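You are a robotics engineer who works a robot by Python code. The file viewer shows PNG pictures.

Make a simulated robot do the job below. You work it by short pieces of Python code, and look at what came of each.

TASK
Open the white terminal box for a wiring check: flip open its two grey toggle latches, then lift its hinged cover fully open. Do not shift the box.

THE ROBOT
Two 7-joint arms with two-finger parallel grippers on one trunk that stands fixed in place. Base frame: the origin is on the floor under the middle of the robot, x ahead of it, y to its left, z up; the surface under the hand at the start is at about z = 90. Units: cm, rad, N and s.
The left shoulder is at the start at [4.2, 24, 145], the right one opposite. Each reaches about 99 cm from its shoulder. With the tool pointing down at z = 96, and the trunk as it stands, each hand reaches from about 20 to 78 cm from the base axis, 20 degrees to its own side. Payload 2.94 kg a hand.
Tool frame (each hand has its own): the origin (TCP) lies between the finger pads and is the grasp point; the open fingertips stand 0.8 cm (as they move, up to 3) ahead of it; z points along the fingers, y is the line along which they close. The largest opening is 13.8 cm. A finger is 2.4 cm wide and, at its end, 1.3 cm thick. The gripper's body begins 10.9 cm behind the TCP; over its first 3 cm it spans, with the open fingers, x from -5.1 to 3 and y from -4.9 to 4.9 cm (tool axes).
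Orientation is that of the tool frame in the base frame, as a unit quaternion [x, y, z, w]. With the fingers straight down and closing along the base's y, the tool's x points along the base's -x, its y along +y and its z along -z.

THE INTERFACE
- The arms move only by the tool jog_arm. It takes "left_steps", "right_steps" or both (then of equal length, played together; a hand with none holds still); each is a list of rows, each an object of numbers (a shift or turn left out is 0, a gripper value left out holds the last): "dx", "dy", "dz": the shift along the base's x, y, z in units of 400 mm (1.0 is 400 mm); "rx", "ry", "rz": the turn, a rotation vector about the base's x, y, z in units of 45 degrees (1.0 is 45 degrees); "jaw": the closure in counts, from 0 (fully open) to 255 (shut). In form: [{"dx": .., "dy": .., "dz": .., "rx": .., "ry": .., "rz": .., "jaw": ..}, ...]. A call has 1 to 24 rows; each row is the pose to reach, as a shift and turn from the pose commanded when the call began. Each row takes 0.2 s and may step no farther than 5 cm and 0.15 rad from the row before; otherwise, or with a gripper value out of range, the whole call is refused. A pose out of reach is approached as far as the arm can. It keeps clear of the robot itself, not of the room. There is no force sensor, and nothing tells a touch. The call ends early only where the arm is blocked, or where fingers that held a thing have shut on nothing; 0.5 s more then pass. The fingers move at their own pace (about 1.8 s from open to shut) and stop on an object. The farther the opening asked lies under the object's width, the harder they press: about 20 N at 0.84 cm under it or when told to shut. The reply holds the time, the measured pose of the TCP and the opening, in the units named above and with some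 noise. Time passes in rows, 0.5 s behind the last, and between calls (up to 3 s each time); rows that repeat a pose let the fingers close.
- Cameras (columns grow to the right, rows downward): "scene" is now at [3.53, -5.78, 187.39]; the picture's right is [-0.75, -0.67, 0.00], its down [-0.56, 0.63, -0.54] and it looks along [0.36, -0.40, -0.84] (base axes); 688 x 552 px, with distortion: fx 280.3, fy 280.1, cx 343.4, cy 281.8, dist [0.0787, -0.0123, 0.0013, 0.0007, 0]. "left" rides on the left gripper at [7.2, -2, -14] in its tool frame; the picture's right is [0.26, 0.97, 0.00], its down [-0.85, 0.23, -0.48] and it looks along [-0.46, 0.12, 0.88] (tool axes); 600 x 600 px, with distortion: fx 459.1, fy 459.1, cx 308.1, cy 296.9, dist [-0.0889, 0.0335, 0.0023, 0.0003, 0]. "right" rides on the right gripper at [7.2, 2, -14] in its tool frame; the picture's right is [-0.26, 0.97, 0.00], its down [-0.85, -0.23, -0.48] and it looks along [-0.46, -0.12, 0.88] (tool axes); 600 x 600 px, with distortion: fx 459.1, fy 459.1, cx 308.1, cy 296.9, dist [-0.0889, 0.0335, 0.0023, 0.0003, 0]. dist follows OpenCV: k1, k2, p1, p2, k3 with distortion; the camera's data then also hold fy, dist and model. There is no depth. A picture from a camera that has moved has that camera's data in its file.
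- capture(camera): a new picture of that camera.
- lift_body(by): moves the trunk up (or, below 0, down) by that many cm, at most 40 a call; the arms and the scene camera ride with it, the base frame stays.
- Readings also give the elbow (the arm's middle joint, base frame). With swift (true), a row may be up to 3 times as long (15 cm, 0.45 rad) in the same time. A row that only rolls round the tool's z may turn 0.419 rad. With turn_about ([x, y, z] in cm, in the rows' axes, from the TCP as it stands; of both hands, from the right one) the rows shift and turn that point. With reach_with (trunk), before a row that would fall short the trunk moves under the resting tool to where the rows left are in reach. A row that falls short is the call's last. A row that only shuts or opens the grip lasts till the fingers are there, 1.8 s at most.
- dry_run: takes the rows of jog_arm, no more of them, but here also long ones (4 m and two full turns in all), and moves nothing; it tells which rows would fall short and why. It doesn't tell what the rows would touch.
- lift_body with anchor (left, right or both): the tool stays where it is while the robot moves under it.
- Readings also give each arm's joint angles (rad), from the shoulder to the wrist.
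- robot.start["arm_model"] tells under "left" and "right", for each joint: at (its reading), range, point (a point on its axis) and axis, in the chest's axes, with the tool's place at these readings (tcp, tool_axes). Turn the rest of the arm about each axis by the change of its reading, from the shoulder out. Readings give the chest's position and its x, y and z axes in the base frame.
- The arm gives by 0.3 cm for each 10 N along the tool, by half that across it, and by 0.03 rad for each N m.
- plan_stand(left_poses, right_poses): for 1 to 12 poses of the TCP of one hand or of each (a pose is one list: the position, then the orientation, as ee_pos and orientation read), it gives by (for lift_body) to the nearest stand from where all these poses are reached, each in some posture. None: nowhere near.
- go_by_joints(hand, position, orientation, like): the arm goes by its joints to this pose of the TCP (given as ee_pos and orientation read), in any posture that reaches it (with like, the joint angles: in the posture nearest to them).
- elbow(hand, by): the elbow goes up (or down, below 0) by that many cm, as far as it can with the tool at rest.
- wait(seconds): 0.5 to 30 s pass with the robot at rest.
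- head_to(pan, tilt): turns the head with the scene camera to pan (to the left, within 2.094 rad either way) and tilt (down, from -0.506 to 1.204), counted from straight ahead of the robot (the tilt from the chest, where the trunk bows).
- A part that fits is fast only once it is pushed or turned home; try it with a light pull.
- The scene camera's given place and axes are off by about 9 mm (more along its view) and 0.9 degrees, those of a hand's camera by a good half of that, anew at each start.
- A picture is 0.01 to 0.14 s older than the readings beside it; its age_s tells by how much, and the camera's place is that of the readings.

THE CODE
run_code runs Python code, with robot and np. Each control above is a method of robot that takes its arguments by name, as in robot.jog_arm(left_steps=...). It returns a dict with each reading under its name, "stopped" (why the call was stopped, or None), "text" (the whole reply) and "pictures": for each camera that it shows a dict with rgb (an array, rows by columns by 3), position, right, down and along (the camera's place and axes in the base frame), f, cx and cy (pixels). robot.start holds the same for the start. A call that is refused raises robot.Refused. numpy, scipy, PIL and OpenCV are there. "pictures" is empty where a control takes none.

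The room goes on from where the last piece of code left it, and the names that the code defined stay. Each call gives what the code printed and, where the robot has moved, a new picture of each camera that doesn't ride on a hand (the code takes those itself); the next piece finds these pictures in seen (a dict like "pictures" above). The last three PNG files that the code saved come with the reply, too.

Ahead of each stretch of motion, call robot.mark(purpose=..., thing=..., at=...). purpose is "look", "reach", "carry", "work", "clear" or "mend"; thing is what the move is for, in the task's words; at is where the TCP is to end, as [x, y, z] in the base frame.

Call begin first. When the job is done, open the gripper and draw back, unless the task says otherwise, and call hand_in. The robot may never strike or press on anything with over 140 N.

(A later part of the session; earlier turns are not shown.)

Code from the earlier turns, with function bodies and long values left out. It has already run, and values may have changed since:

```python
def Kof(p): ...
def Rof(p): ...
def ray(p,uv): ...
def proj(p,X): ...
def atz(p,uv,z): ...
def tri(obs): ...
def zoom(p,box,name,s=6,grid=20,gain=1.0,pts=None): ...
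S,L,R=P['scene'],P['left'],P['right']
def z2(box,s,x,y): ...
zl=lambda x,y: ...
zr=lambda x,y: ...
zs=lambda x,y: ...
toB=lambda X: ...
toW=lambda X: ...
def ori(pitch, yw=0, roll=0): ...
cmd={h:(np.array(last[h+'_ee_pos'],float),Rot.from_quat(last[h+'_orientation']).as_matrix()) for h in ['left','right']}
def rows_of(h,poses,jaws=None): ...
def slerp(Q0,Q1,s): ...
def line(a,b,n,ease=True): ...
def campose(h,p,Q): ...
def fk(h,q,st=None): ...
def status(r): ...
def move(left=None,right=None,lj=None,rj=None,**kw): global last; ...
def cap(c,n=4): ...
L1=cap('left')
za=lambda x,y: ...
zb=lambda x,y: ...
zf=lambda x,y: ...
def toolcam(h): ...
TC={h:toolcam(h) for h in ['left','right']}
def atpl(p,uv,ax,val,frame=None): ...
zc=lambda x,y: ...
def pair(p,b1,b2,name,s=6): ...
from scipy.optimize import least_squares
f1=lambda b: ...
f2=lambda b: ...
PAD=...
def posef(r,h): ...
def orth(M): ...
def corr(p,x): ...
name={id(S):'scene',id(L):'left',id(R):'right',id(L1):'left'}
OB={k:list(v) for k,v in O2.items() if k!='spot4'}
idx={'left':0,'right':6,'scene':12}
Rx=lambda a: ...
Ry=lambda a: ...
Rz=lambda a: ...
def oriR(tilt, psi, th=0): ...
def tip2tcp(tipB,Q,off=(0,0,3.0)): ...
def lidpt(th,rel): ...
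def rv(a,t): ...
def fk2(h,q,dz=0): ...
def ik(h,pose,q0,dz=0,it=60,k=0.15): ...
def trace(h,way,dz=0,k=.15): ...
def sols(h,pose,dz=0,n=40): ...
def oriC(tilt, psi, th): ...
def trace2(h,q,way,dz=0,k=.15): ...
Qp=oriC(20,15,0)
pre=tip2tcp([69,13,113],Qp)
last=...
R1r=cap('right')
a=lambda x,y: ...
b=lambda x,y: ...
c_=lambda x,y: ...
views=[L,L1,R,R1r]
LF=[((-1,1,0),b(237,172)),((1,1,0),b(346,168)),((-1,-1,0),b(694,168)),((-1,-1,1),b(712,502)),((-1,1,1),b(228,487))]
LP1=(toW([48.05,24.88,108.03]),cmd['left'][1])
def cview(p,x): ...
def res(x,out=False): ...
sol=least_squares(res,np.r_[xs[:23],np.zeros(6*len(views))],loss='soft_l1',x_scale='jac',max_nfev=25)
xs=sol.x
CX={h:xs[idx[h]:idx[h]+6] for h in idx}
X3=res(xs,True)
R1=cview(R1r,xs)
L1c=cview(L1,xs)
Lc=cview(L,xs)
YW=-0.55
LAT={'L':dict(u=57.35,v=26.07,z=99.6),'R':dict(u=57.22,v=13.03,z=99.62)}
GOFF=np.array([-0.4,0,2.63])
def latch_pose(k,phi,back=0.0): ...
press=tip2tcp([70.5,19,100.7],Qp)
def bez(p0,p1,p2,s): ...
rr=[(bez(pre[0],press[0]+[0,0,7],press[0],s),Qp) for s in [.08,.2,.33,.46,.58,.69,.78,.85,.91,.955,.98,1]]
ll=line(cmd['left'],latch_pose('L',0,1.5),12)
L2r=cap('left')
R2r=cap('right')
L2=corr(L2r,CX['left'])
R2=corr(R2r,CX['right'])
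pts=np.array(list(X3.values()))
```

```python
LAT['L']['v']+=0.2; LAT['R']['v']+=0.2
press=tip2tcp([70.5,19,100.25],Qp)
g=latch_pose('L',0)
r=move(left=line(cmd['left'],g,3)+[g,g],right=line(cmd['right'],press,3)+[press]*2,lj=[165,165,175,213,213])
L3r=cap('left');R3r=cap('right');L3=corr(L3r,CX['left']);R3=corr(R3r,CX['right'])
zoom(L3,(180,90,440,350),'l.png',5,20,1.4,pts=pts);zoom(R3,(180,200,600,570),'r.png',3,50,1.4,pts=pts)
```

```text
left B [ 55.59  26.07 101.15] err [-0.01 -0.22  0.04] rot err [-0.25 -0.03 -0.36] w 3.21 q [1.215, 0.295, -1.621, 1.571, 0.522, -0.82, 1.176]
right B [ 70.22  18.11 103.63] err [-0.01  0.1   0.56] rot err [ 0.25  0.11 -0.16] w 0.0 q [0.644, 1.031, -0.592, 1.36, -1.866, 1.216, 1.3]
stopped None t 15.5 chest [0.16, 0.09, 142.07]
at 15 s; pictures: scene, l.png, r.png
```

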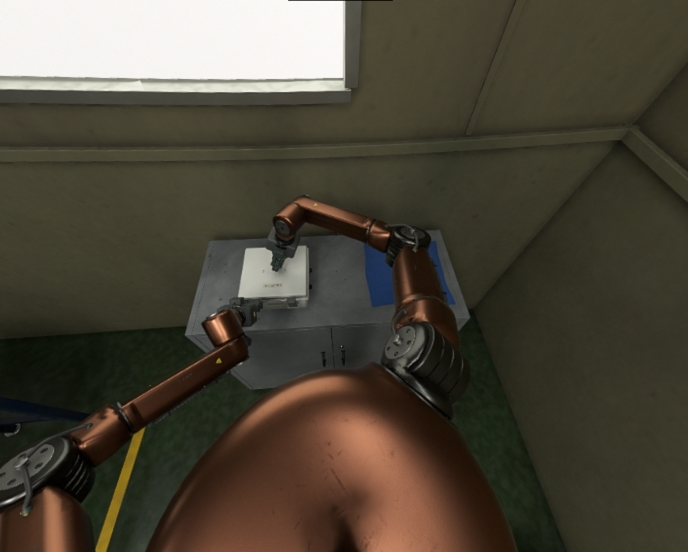

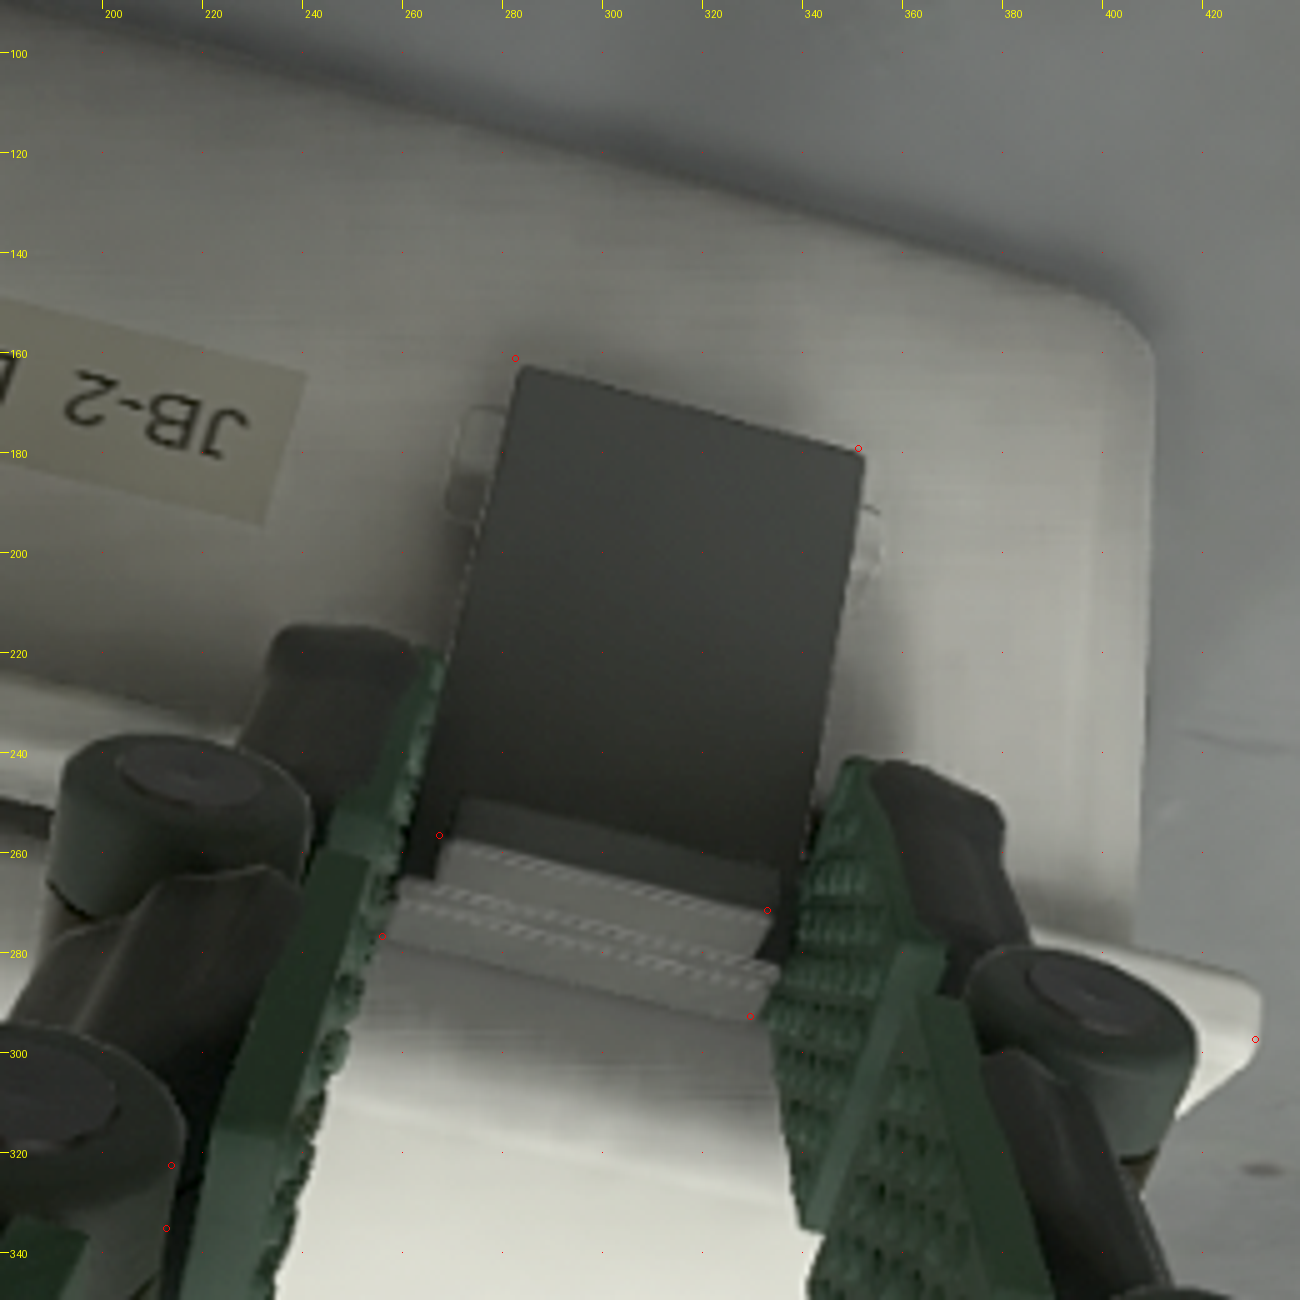

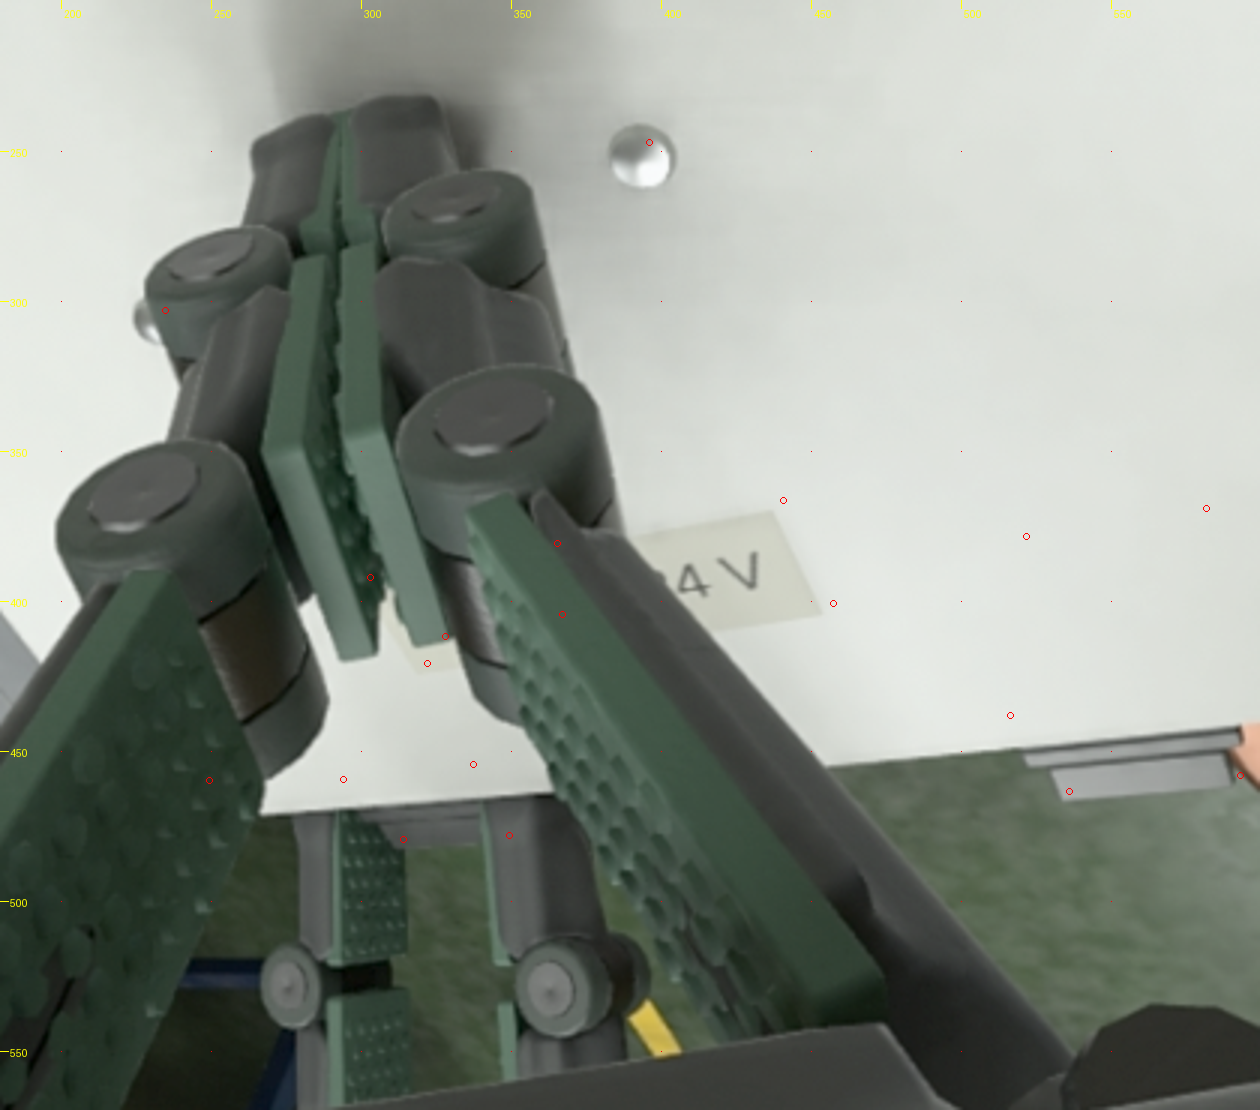

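```python
robot.mark(purpose='work',thing='left grey toggle latch',at=list(map(float,latch_pose('L',88)[0])))
r=move(left=[latch_pose('L',p) for p in [4,10,18,27,36,45,54]])
L4r=cap('left');L4=corr(L4r,CX['left'])
def latch_pts(k,phi):
    l=LAT[k]; piv=np.array([l['u']+.2,l['v']-.2,94.9])
    return toW(np.array([piv+Rz(YW)@Ry(-phi)@np.array([a,s*b,c]) for a,b,c in [(-.2,1.57,-.5),(-.2,1.57,4.7),(-1.08,1.28,4.68),(.95,1.57,4.7)] for s in (-1,1)]))
zoom(L4,(0,0,600,600),'l.png',2,50,1.4,pts=np.r_[pts,latch_pts('L',54)])
zoom(L4,(200,160,420,380),'l2.png',5,20,1.4,pts=latch_pts('L',54))
```

```text
left B [51.72 26.34 98.62] err [0.2  0.01 0.05] rot err [ 0.04 -0.33 -0.27] w 3.21 q [0.838, 0.374, -1.527, 1.58, -0.234, -0.674, 1.393]
right B [ 70.09  18.2  103.7 ] err [-0.14  0.19  0.63] rot err [ 0.34  0.23 -0.04] w 0.0 q [0.644, 1.03, -0.59, 1.361, -1.862, 1.216, 1.3]
stopped None t 17.4 chest [0.15, 0.12, 142.12]
at 17 s; pictures: scene, l.png, l2.png
```

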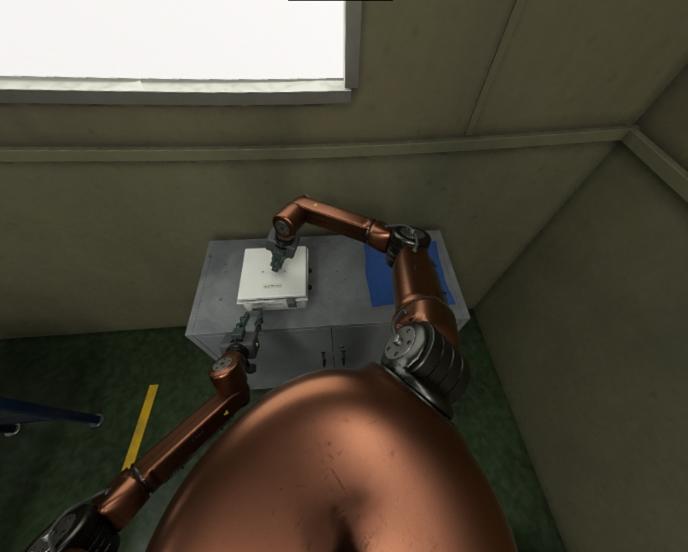

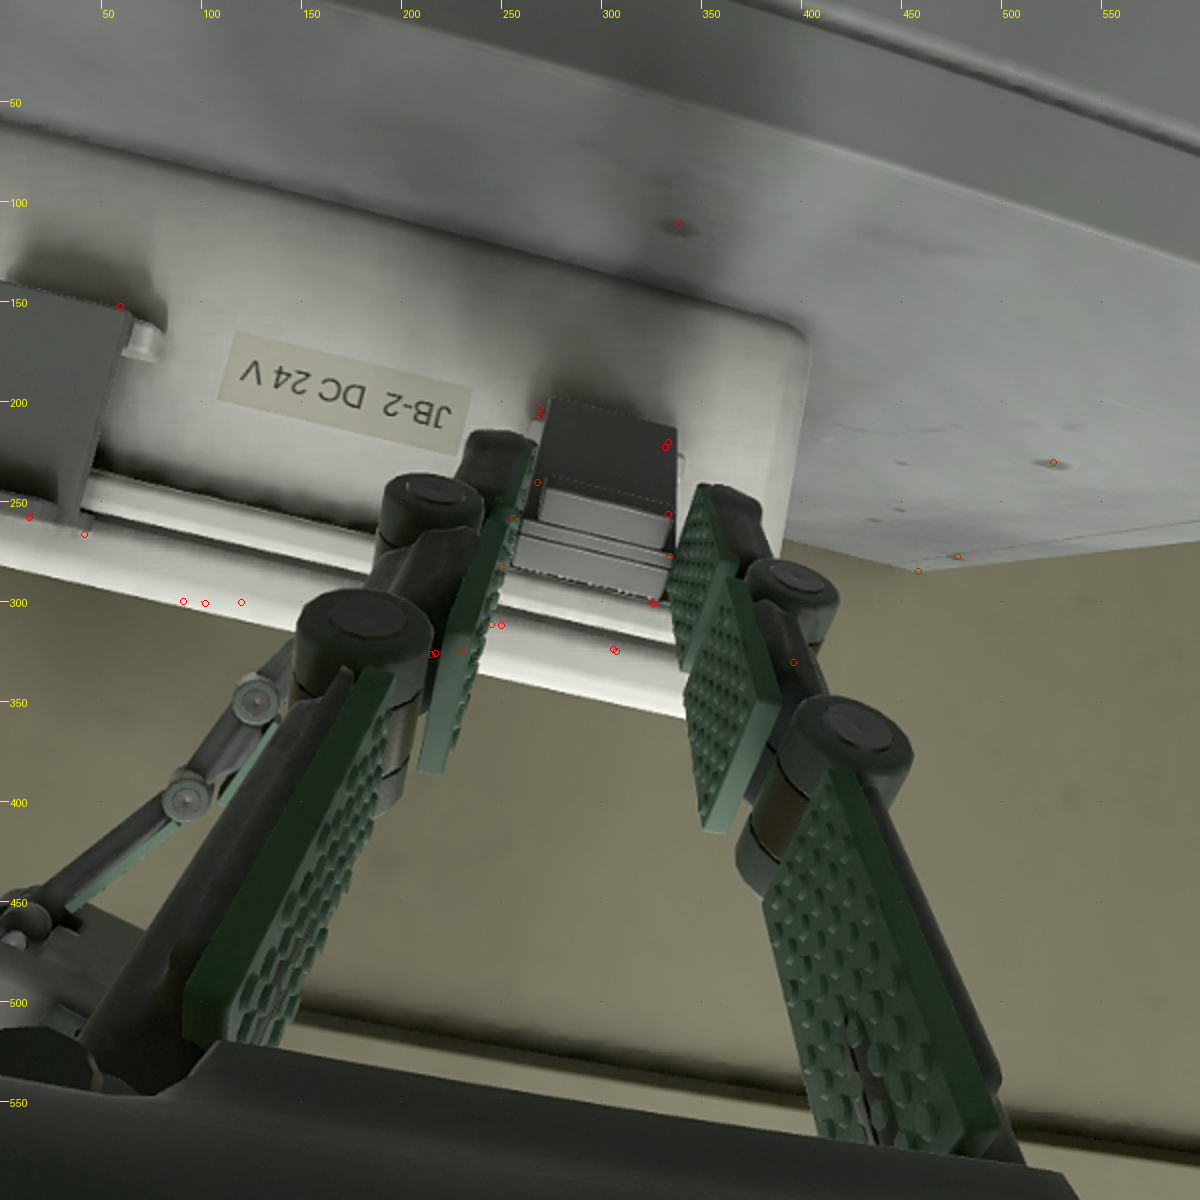

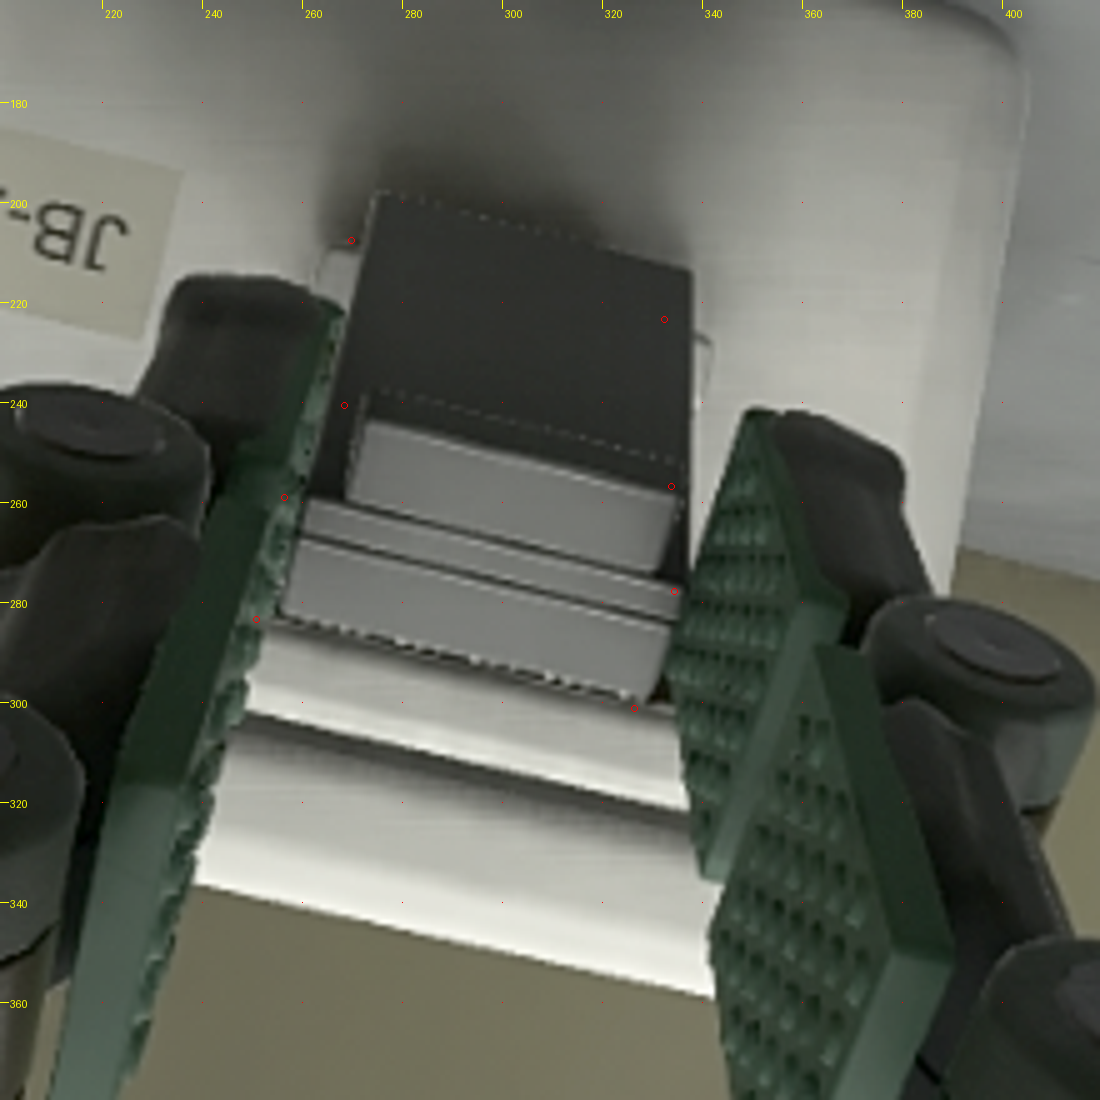

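```python
a=lambda x,y:z2((200,160),5,x,y); b=lambda x,y:z2((180,90),5,x,y)
# latch model, origin at the plate's front face foot
M=np.array([[0,-1.57,0],[0,1.57,0],[0,-1.57,5.2],[0,1.57,5.2],[-.88,-1.27,5.18],[-.88,1.27,5.18],[1.15,-1.57,5.2],[1.15,1.57,5.2]])
uv4=[a(372,186),a(693,271),a(305,494),a(686,587),a(364,418),a(677,496),a(277,612),a(648,702)]
uv3=[b(520,365),b(864,455),b(398,876),b(779,966),b(452,837),b(772,912),b(381,936),b(756,1021)]
def fitlatch(c,uv,x0):
    f=lambda x:(proj(c,toW(x[:3]+M@(Rz(YW)@Ry(-x[3])).T))-np.array(uv)).ravel()
    s=least_squares(f,x0); return s.x,np.abs(s.fun).max()
x3,e3=fitlatch(L3,uv3,[57.35,26,94.4,0]);x4,e4=fitlatch(L4,uv4,[57.5,26,94.4,54]);print(x3,e3,x4,e4)
lab1=[zf(402,283),zf(574,318),zf(566,358),zf(388,322)];lab4=[zf(235,331),zf(473,389),zf(460,457),zf(217,399)]
print(toB(tri([(L1c,lab1[1]),(L3,b(307,373)),(L2,b(337,341))])[0]),toB(tri([(L1c,lab1[2]),(L3,b(265,528)),(L2,b(298,481))])[0]))
for uw in [59.0,59.3]:
    W=np.array([atpl(L1c,q,0,uw,'B') for q in lab1]+[toB(X3['latR_bot_l'])])
    f=lambda x:(proj(L4,toW(W+x))-np.array(lab4+[zf(126,309)])).ravel()
    s=least_squares(f,np.zeros(3));print(uw,s.x,np.abs(s.fun).max())
    A=(np.eye(3)-Ry(-(x4[3]-x3[3])))[np.ix_([0,2],[0,2])]; print('pivot',np.linalg.solve(A,(x4[:3]-s.x-Ry(-(x4[3]-x3[3]))@x3[:3])[[0,2]]))
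print('lug',[atpl(L4,q,1,15.2,'B') for q in [zf(155,325),zf(150,362),zf(167,328)]])
zoom(L4,(0,120,130,290),'l2.png',7,20,1.4)
```

```text
[57.47 26.1  94.36  1.19] 1.5123956827432607 [57.71 26.2  93.92 47.29] 1.2144337278848525
[59.31 22.5  93.59] [58.3  22.64 96.05]
59.0 [-0.19  0.21  0.13] 1.3552752021800814
pivot [58.35 94.58]
59.3 [-0.2   0.21  0.26] 3.9569759953845676
pivot [58.51 94.53]
lug [array([57.68, 15.2 , 94.53]), array([57.95, 15.2 , 95.37]), array([58.35, 15.2 , 94.38])]
at 17 s; pictures: l2.png
```

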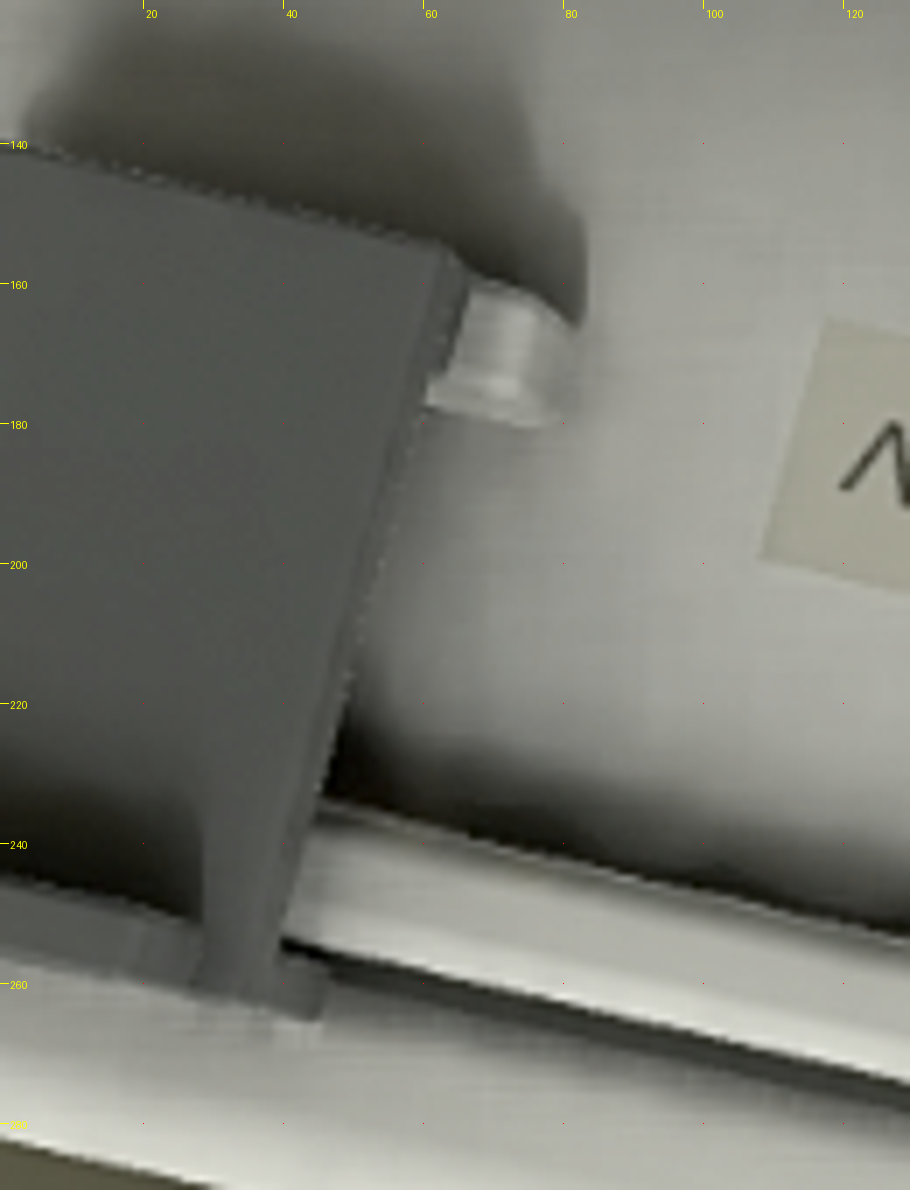

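```python
def arcpose(piv,rad,ang,pitch,back=0): return tip2tcp(np.array(piv)+Rz(YW)@Ry(-ang)@np.array([0,0,rad]),ori(pitch,YW),GOFF+[0,0,back])
ll=[arcpose([58.1,26.28,94.8],4.72,a_,58.9+(a_-55)*.27) for a_ in [61,70,79,87,93,96]]
r=move(left=ll,lj=[206]*6)
L5r=cap('left');L5=corr(L5r,CX['left'])
zoom(L5,(0,0,600,600),'l.png',2,50,1.4,pts=pts)
zoom(L5,(200,160,420,380),'l2.png',5,20,1.4)
```

```text
left B [50.91 26.35 95.59] err [ 0.11 -0.    0.76] rot err [ 0.2  -0.7  -0.39] w 3.21 q [0.536, 0.298, -1.283, 1.358, -0.85, -0.384, 1.595]
right B [ 70.16  18.12 103.67] err [-0.08  0.11  0.6 ] rot err [ 0.38 -0.01  0.08] w 0.0 q [0.642, 1.031, -0.59, 1.36, -1.866, 1.211, 1.299]
stopped None t 19.3 chest [0.13, 0.1, 142.23]
at 19 s; pictures: scene, l.png, l2.png
```

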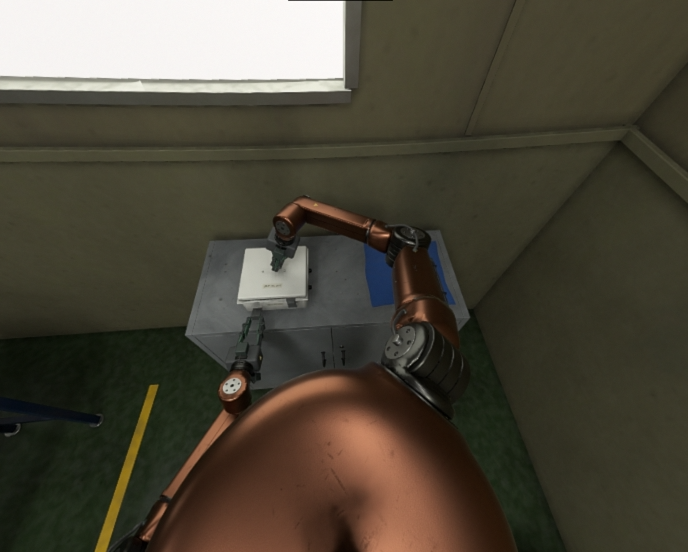

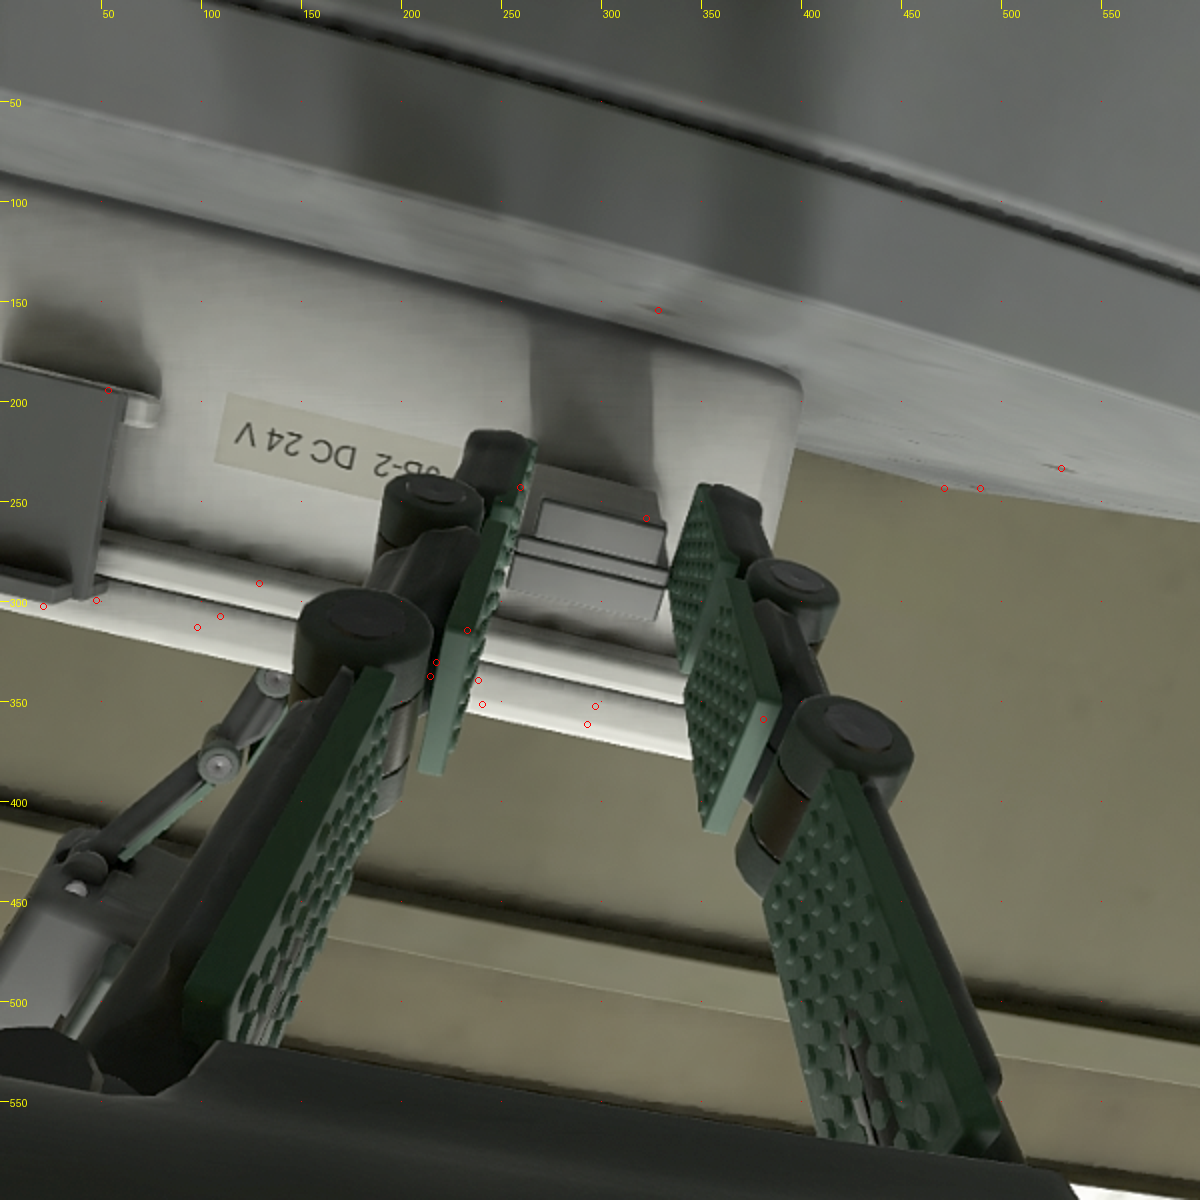

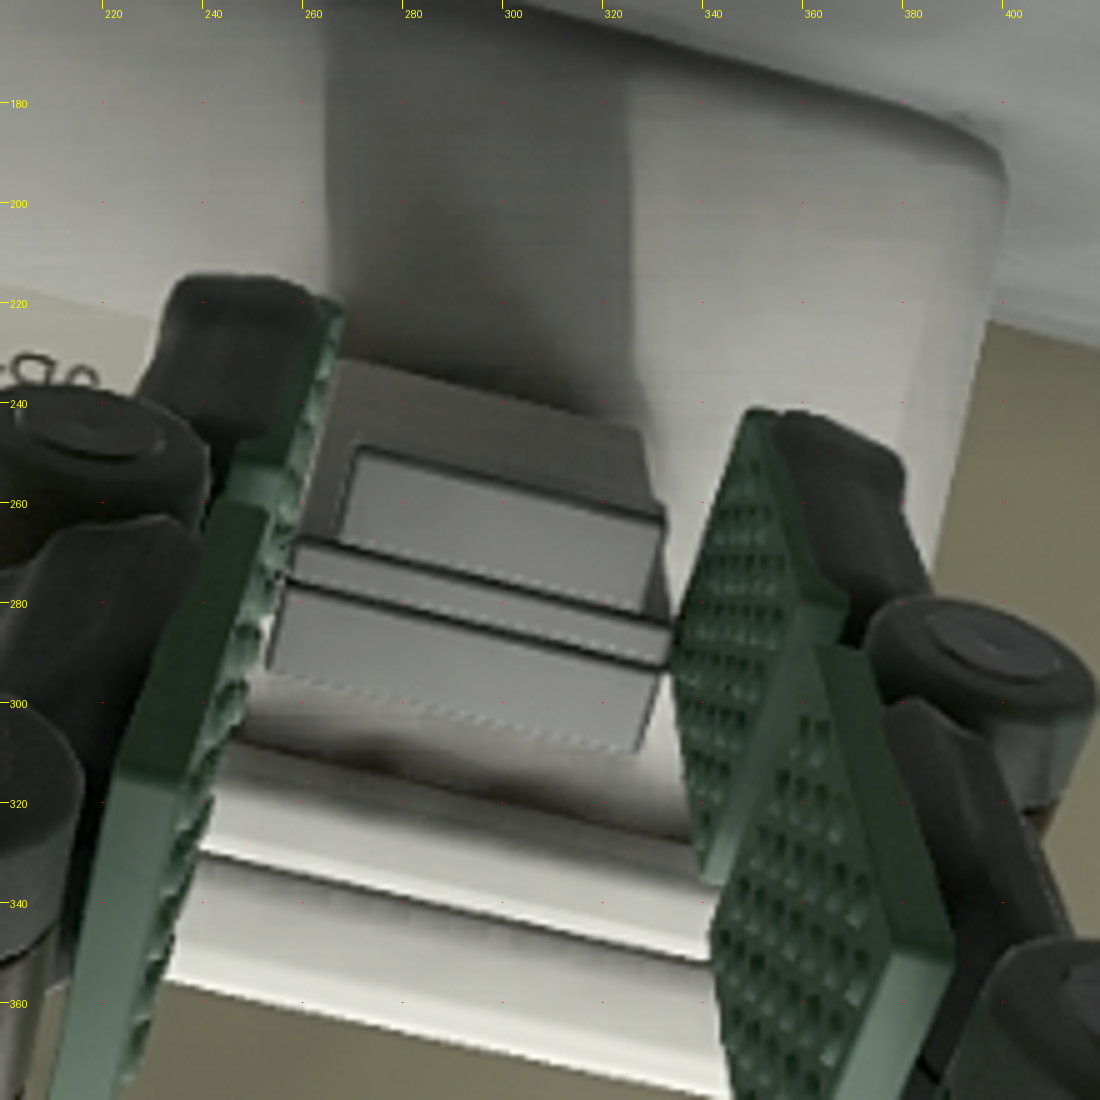

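```python
print(r['text'])
uv5=[a(338,358),a(641,428),a(296,538),a(673,630),a(355,447),a(665,520),a(268,668),a(638,755)]
x5,e5=fitlatch(L5,uv5,[58,26,94,80]);print(x5,e5)
W=np.array([atpl(L1c,q,0,59.0,'B') for q in [lab1[0],lab1[3]]]+[toB(X3['latR_bot_l']),toB(X3['tabR_l']),toB(X3['hookR_l'])])
obs=np.array([zf(227,393),zf(214,461),zf(117,393),zf(48,603),zf(105,593)])
s=least_squares(lambda x:(proj(L5,toW(W+x))-obs).ravel(),np.zeros(3));print(s.x,s.fun)
print('cmd',toB(cmd['left'][0]),'fk',toB(fk2('left',last['left_joint angles'])[0]),toB(fk2('left',last['left_joint angles'])[2]))
zoom(L5,(0,160,160,340),'l2.png',7,20,1.4,pts=pts)
```

```text
t: 19.3
left_ee_pos: [54.78, -16.89, 95.59]
left_orientation: [0.316, 0.752, -0.222, 0.534]
left_grip_width: 3.21
left_joint angles: [0.536, 0.298, -1.283, 1.358, -0.85, -0.384, 1.595]
left_elbow: [23.13, 31.12, 111.14]
right_ee_pos: [62.74, -36.25, 103.67]
right_orientation: [0.855, -0.488, 0.087, -0.154]
right_grip_width: 0.0
right_joint angles: [0.642, 1.031, -0.59, 1.36, -1.866, 1.211, 1.299]
right_elbow: [22.91, -53.81, 128.69]
left joints allow a turn about the tool's z of: [5.76, -2.618]
trunk travel left (down, up): [-59.3, 14.2]
chest position: [0.13, 0.1, 142.23]
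chest axes: [[1.0, -0.0001, -0.0039], [0.0001, 1.0, -0.0005], [0.0039, 0.0005, 1.0]]
head pan, tilt: [-0.843, 0.997]
[58.45 26.25 93.74 74.63] 0.6922224505139525
[ 0.61 -0.08  0.06] [-1.34 -0.72 -1.29 -2.39 -0.14  0.16  2.65  0.53 -0.08  2.3 ]
cmd [50.8  26.35 94.83] fk [50.79 26.35 95.62] [[-10.87  14.05 142.22]
 [-15.2   20.04 142.5 ]
 [-13.1   26.05 133.25]
 [ -5.56  38.44 111.2 ]
 [  4.02  36.14 105.27]
 [ 26.52  26.77 104.07]
 [ 31.71  26.68 102.26]]
at 19 s; pictures: l2.png
```

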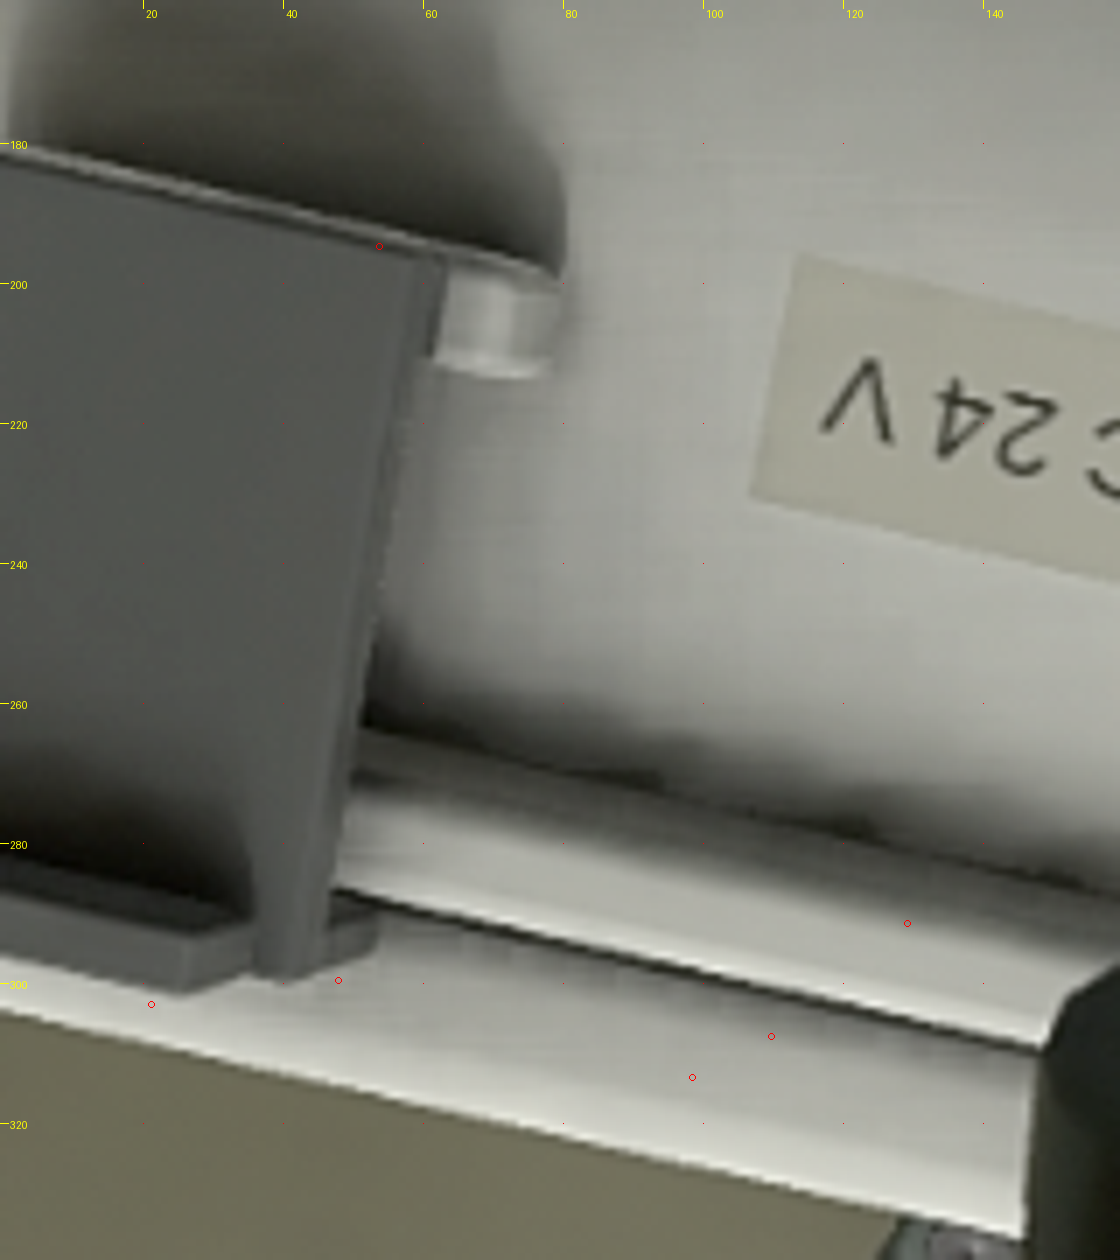

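```python
p0,Q0=cmd['left']
tgt=latch_pose('R',0,1.5)
w1=(p0+[0,0,.7],Q0); w2=(p0+toW([-.5,0,1.2]),Q0); w3=(p0+toW([-1.6,0,2.8]),slerp(Q0,tgt[1],.08))
ll=[w1,w2,w3]+[(bez(w3[0],toW([49.5,19,104]),tgt[0],s),slerp(w3[1],tgt[1],s)) for s in [.14,.31,.49,.66,.81,.93,1]]
print(robot.dry_run(left_steps=rows_of('left',ll))['text'])
robot.mark(purpose='reach',thing='right grey toggle latch',at=list(map(float,latch_pose('R',0)[0])))
r=move(left=ll,lj=[165]*len(ll))
L6r=cap('left');R6r=cap('right');L6=corr(L6r,CX['left']);R6=corr(R6r,CX['right'])
zoom(L6,(0,0,600,600),'l0.png',2,50,1.4,pts=pts)
zoom(L6,(180,90,440,350),'l.png',5,20,1.4,pts=pts);zoom(R6,(180,200,600,570),'r.png',3,50,1.4,pts=pts)
```

```text
every row is in reach
left B [ 54.43  13.09 102.17] err [-0.08 -0.16 -0.11] rot err [ 0.13 -0.11 -0.23] w 4.9 q [1.1, 0.073, -1.527, 1.606, 0.396, -1.105, 1.196]
right B [ 70.17  18.12 103.66] err [-0.06  0.11  0.59] rot err [0.24 0.07 0.09] w 0.0 q [0.644, 1.031, -0.59, 1.36, -1.866, 1.215, 1.3]
stopped None t 21.9 chest [0.19, 0.0, 142.3]
at 22 s; pictures: scene, l0.png, l.png, r.png
```

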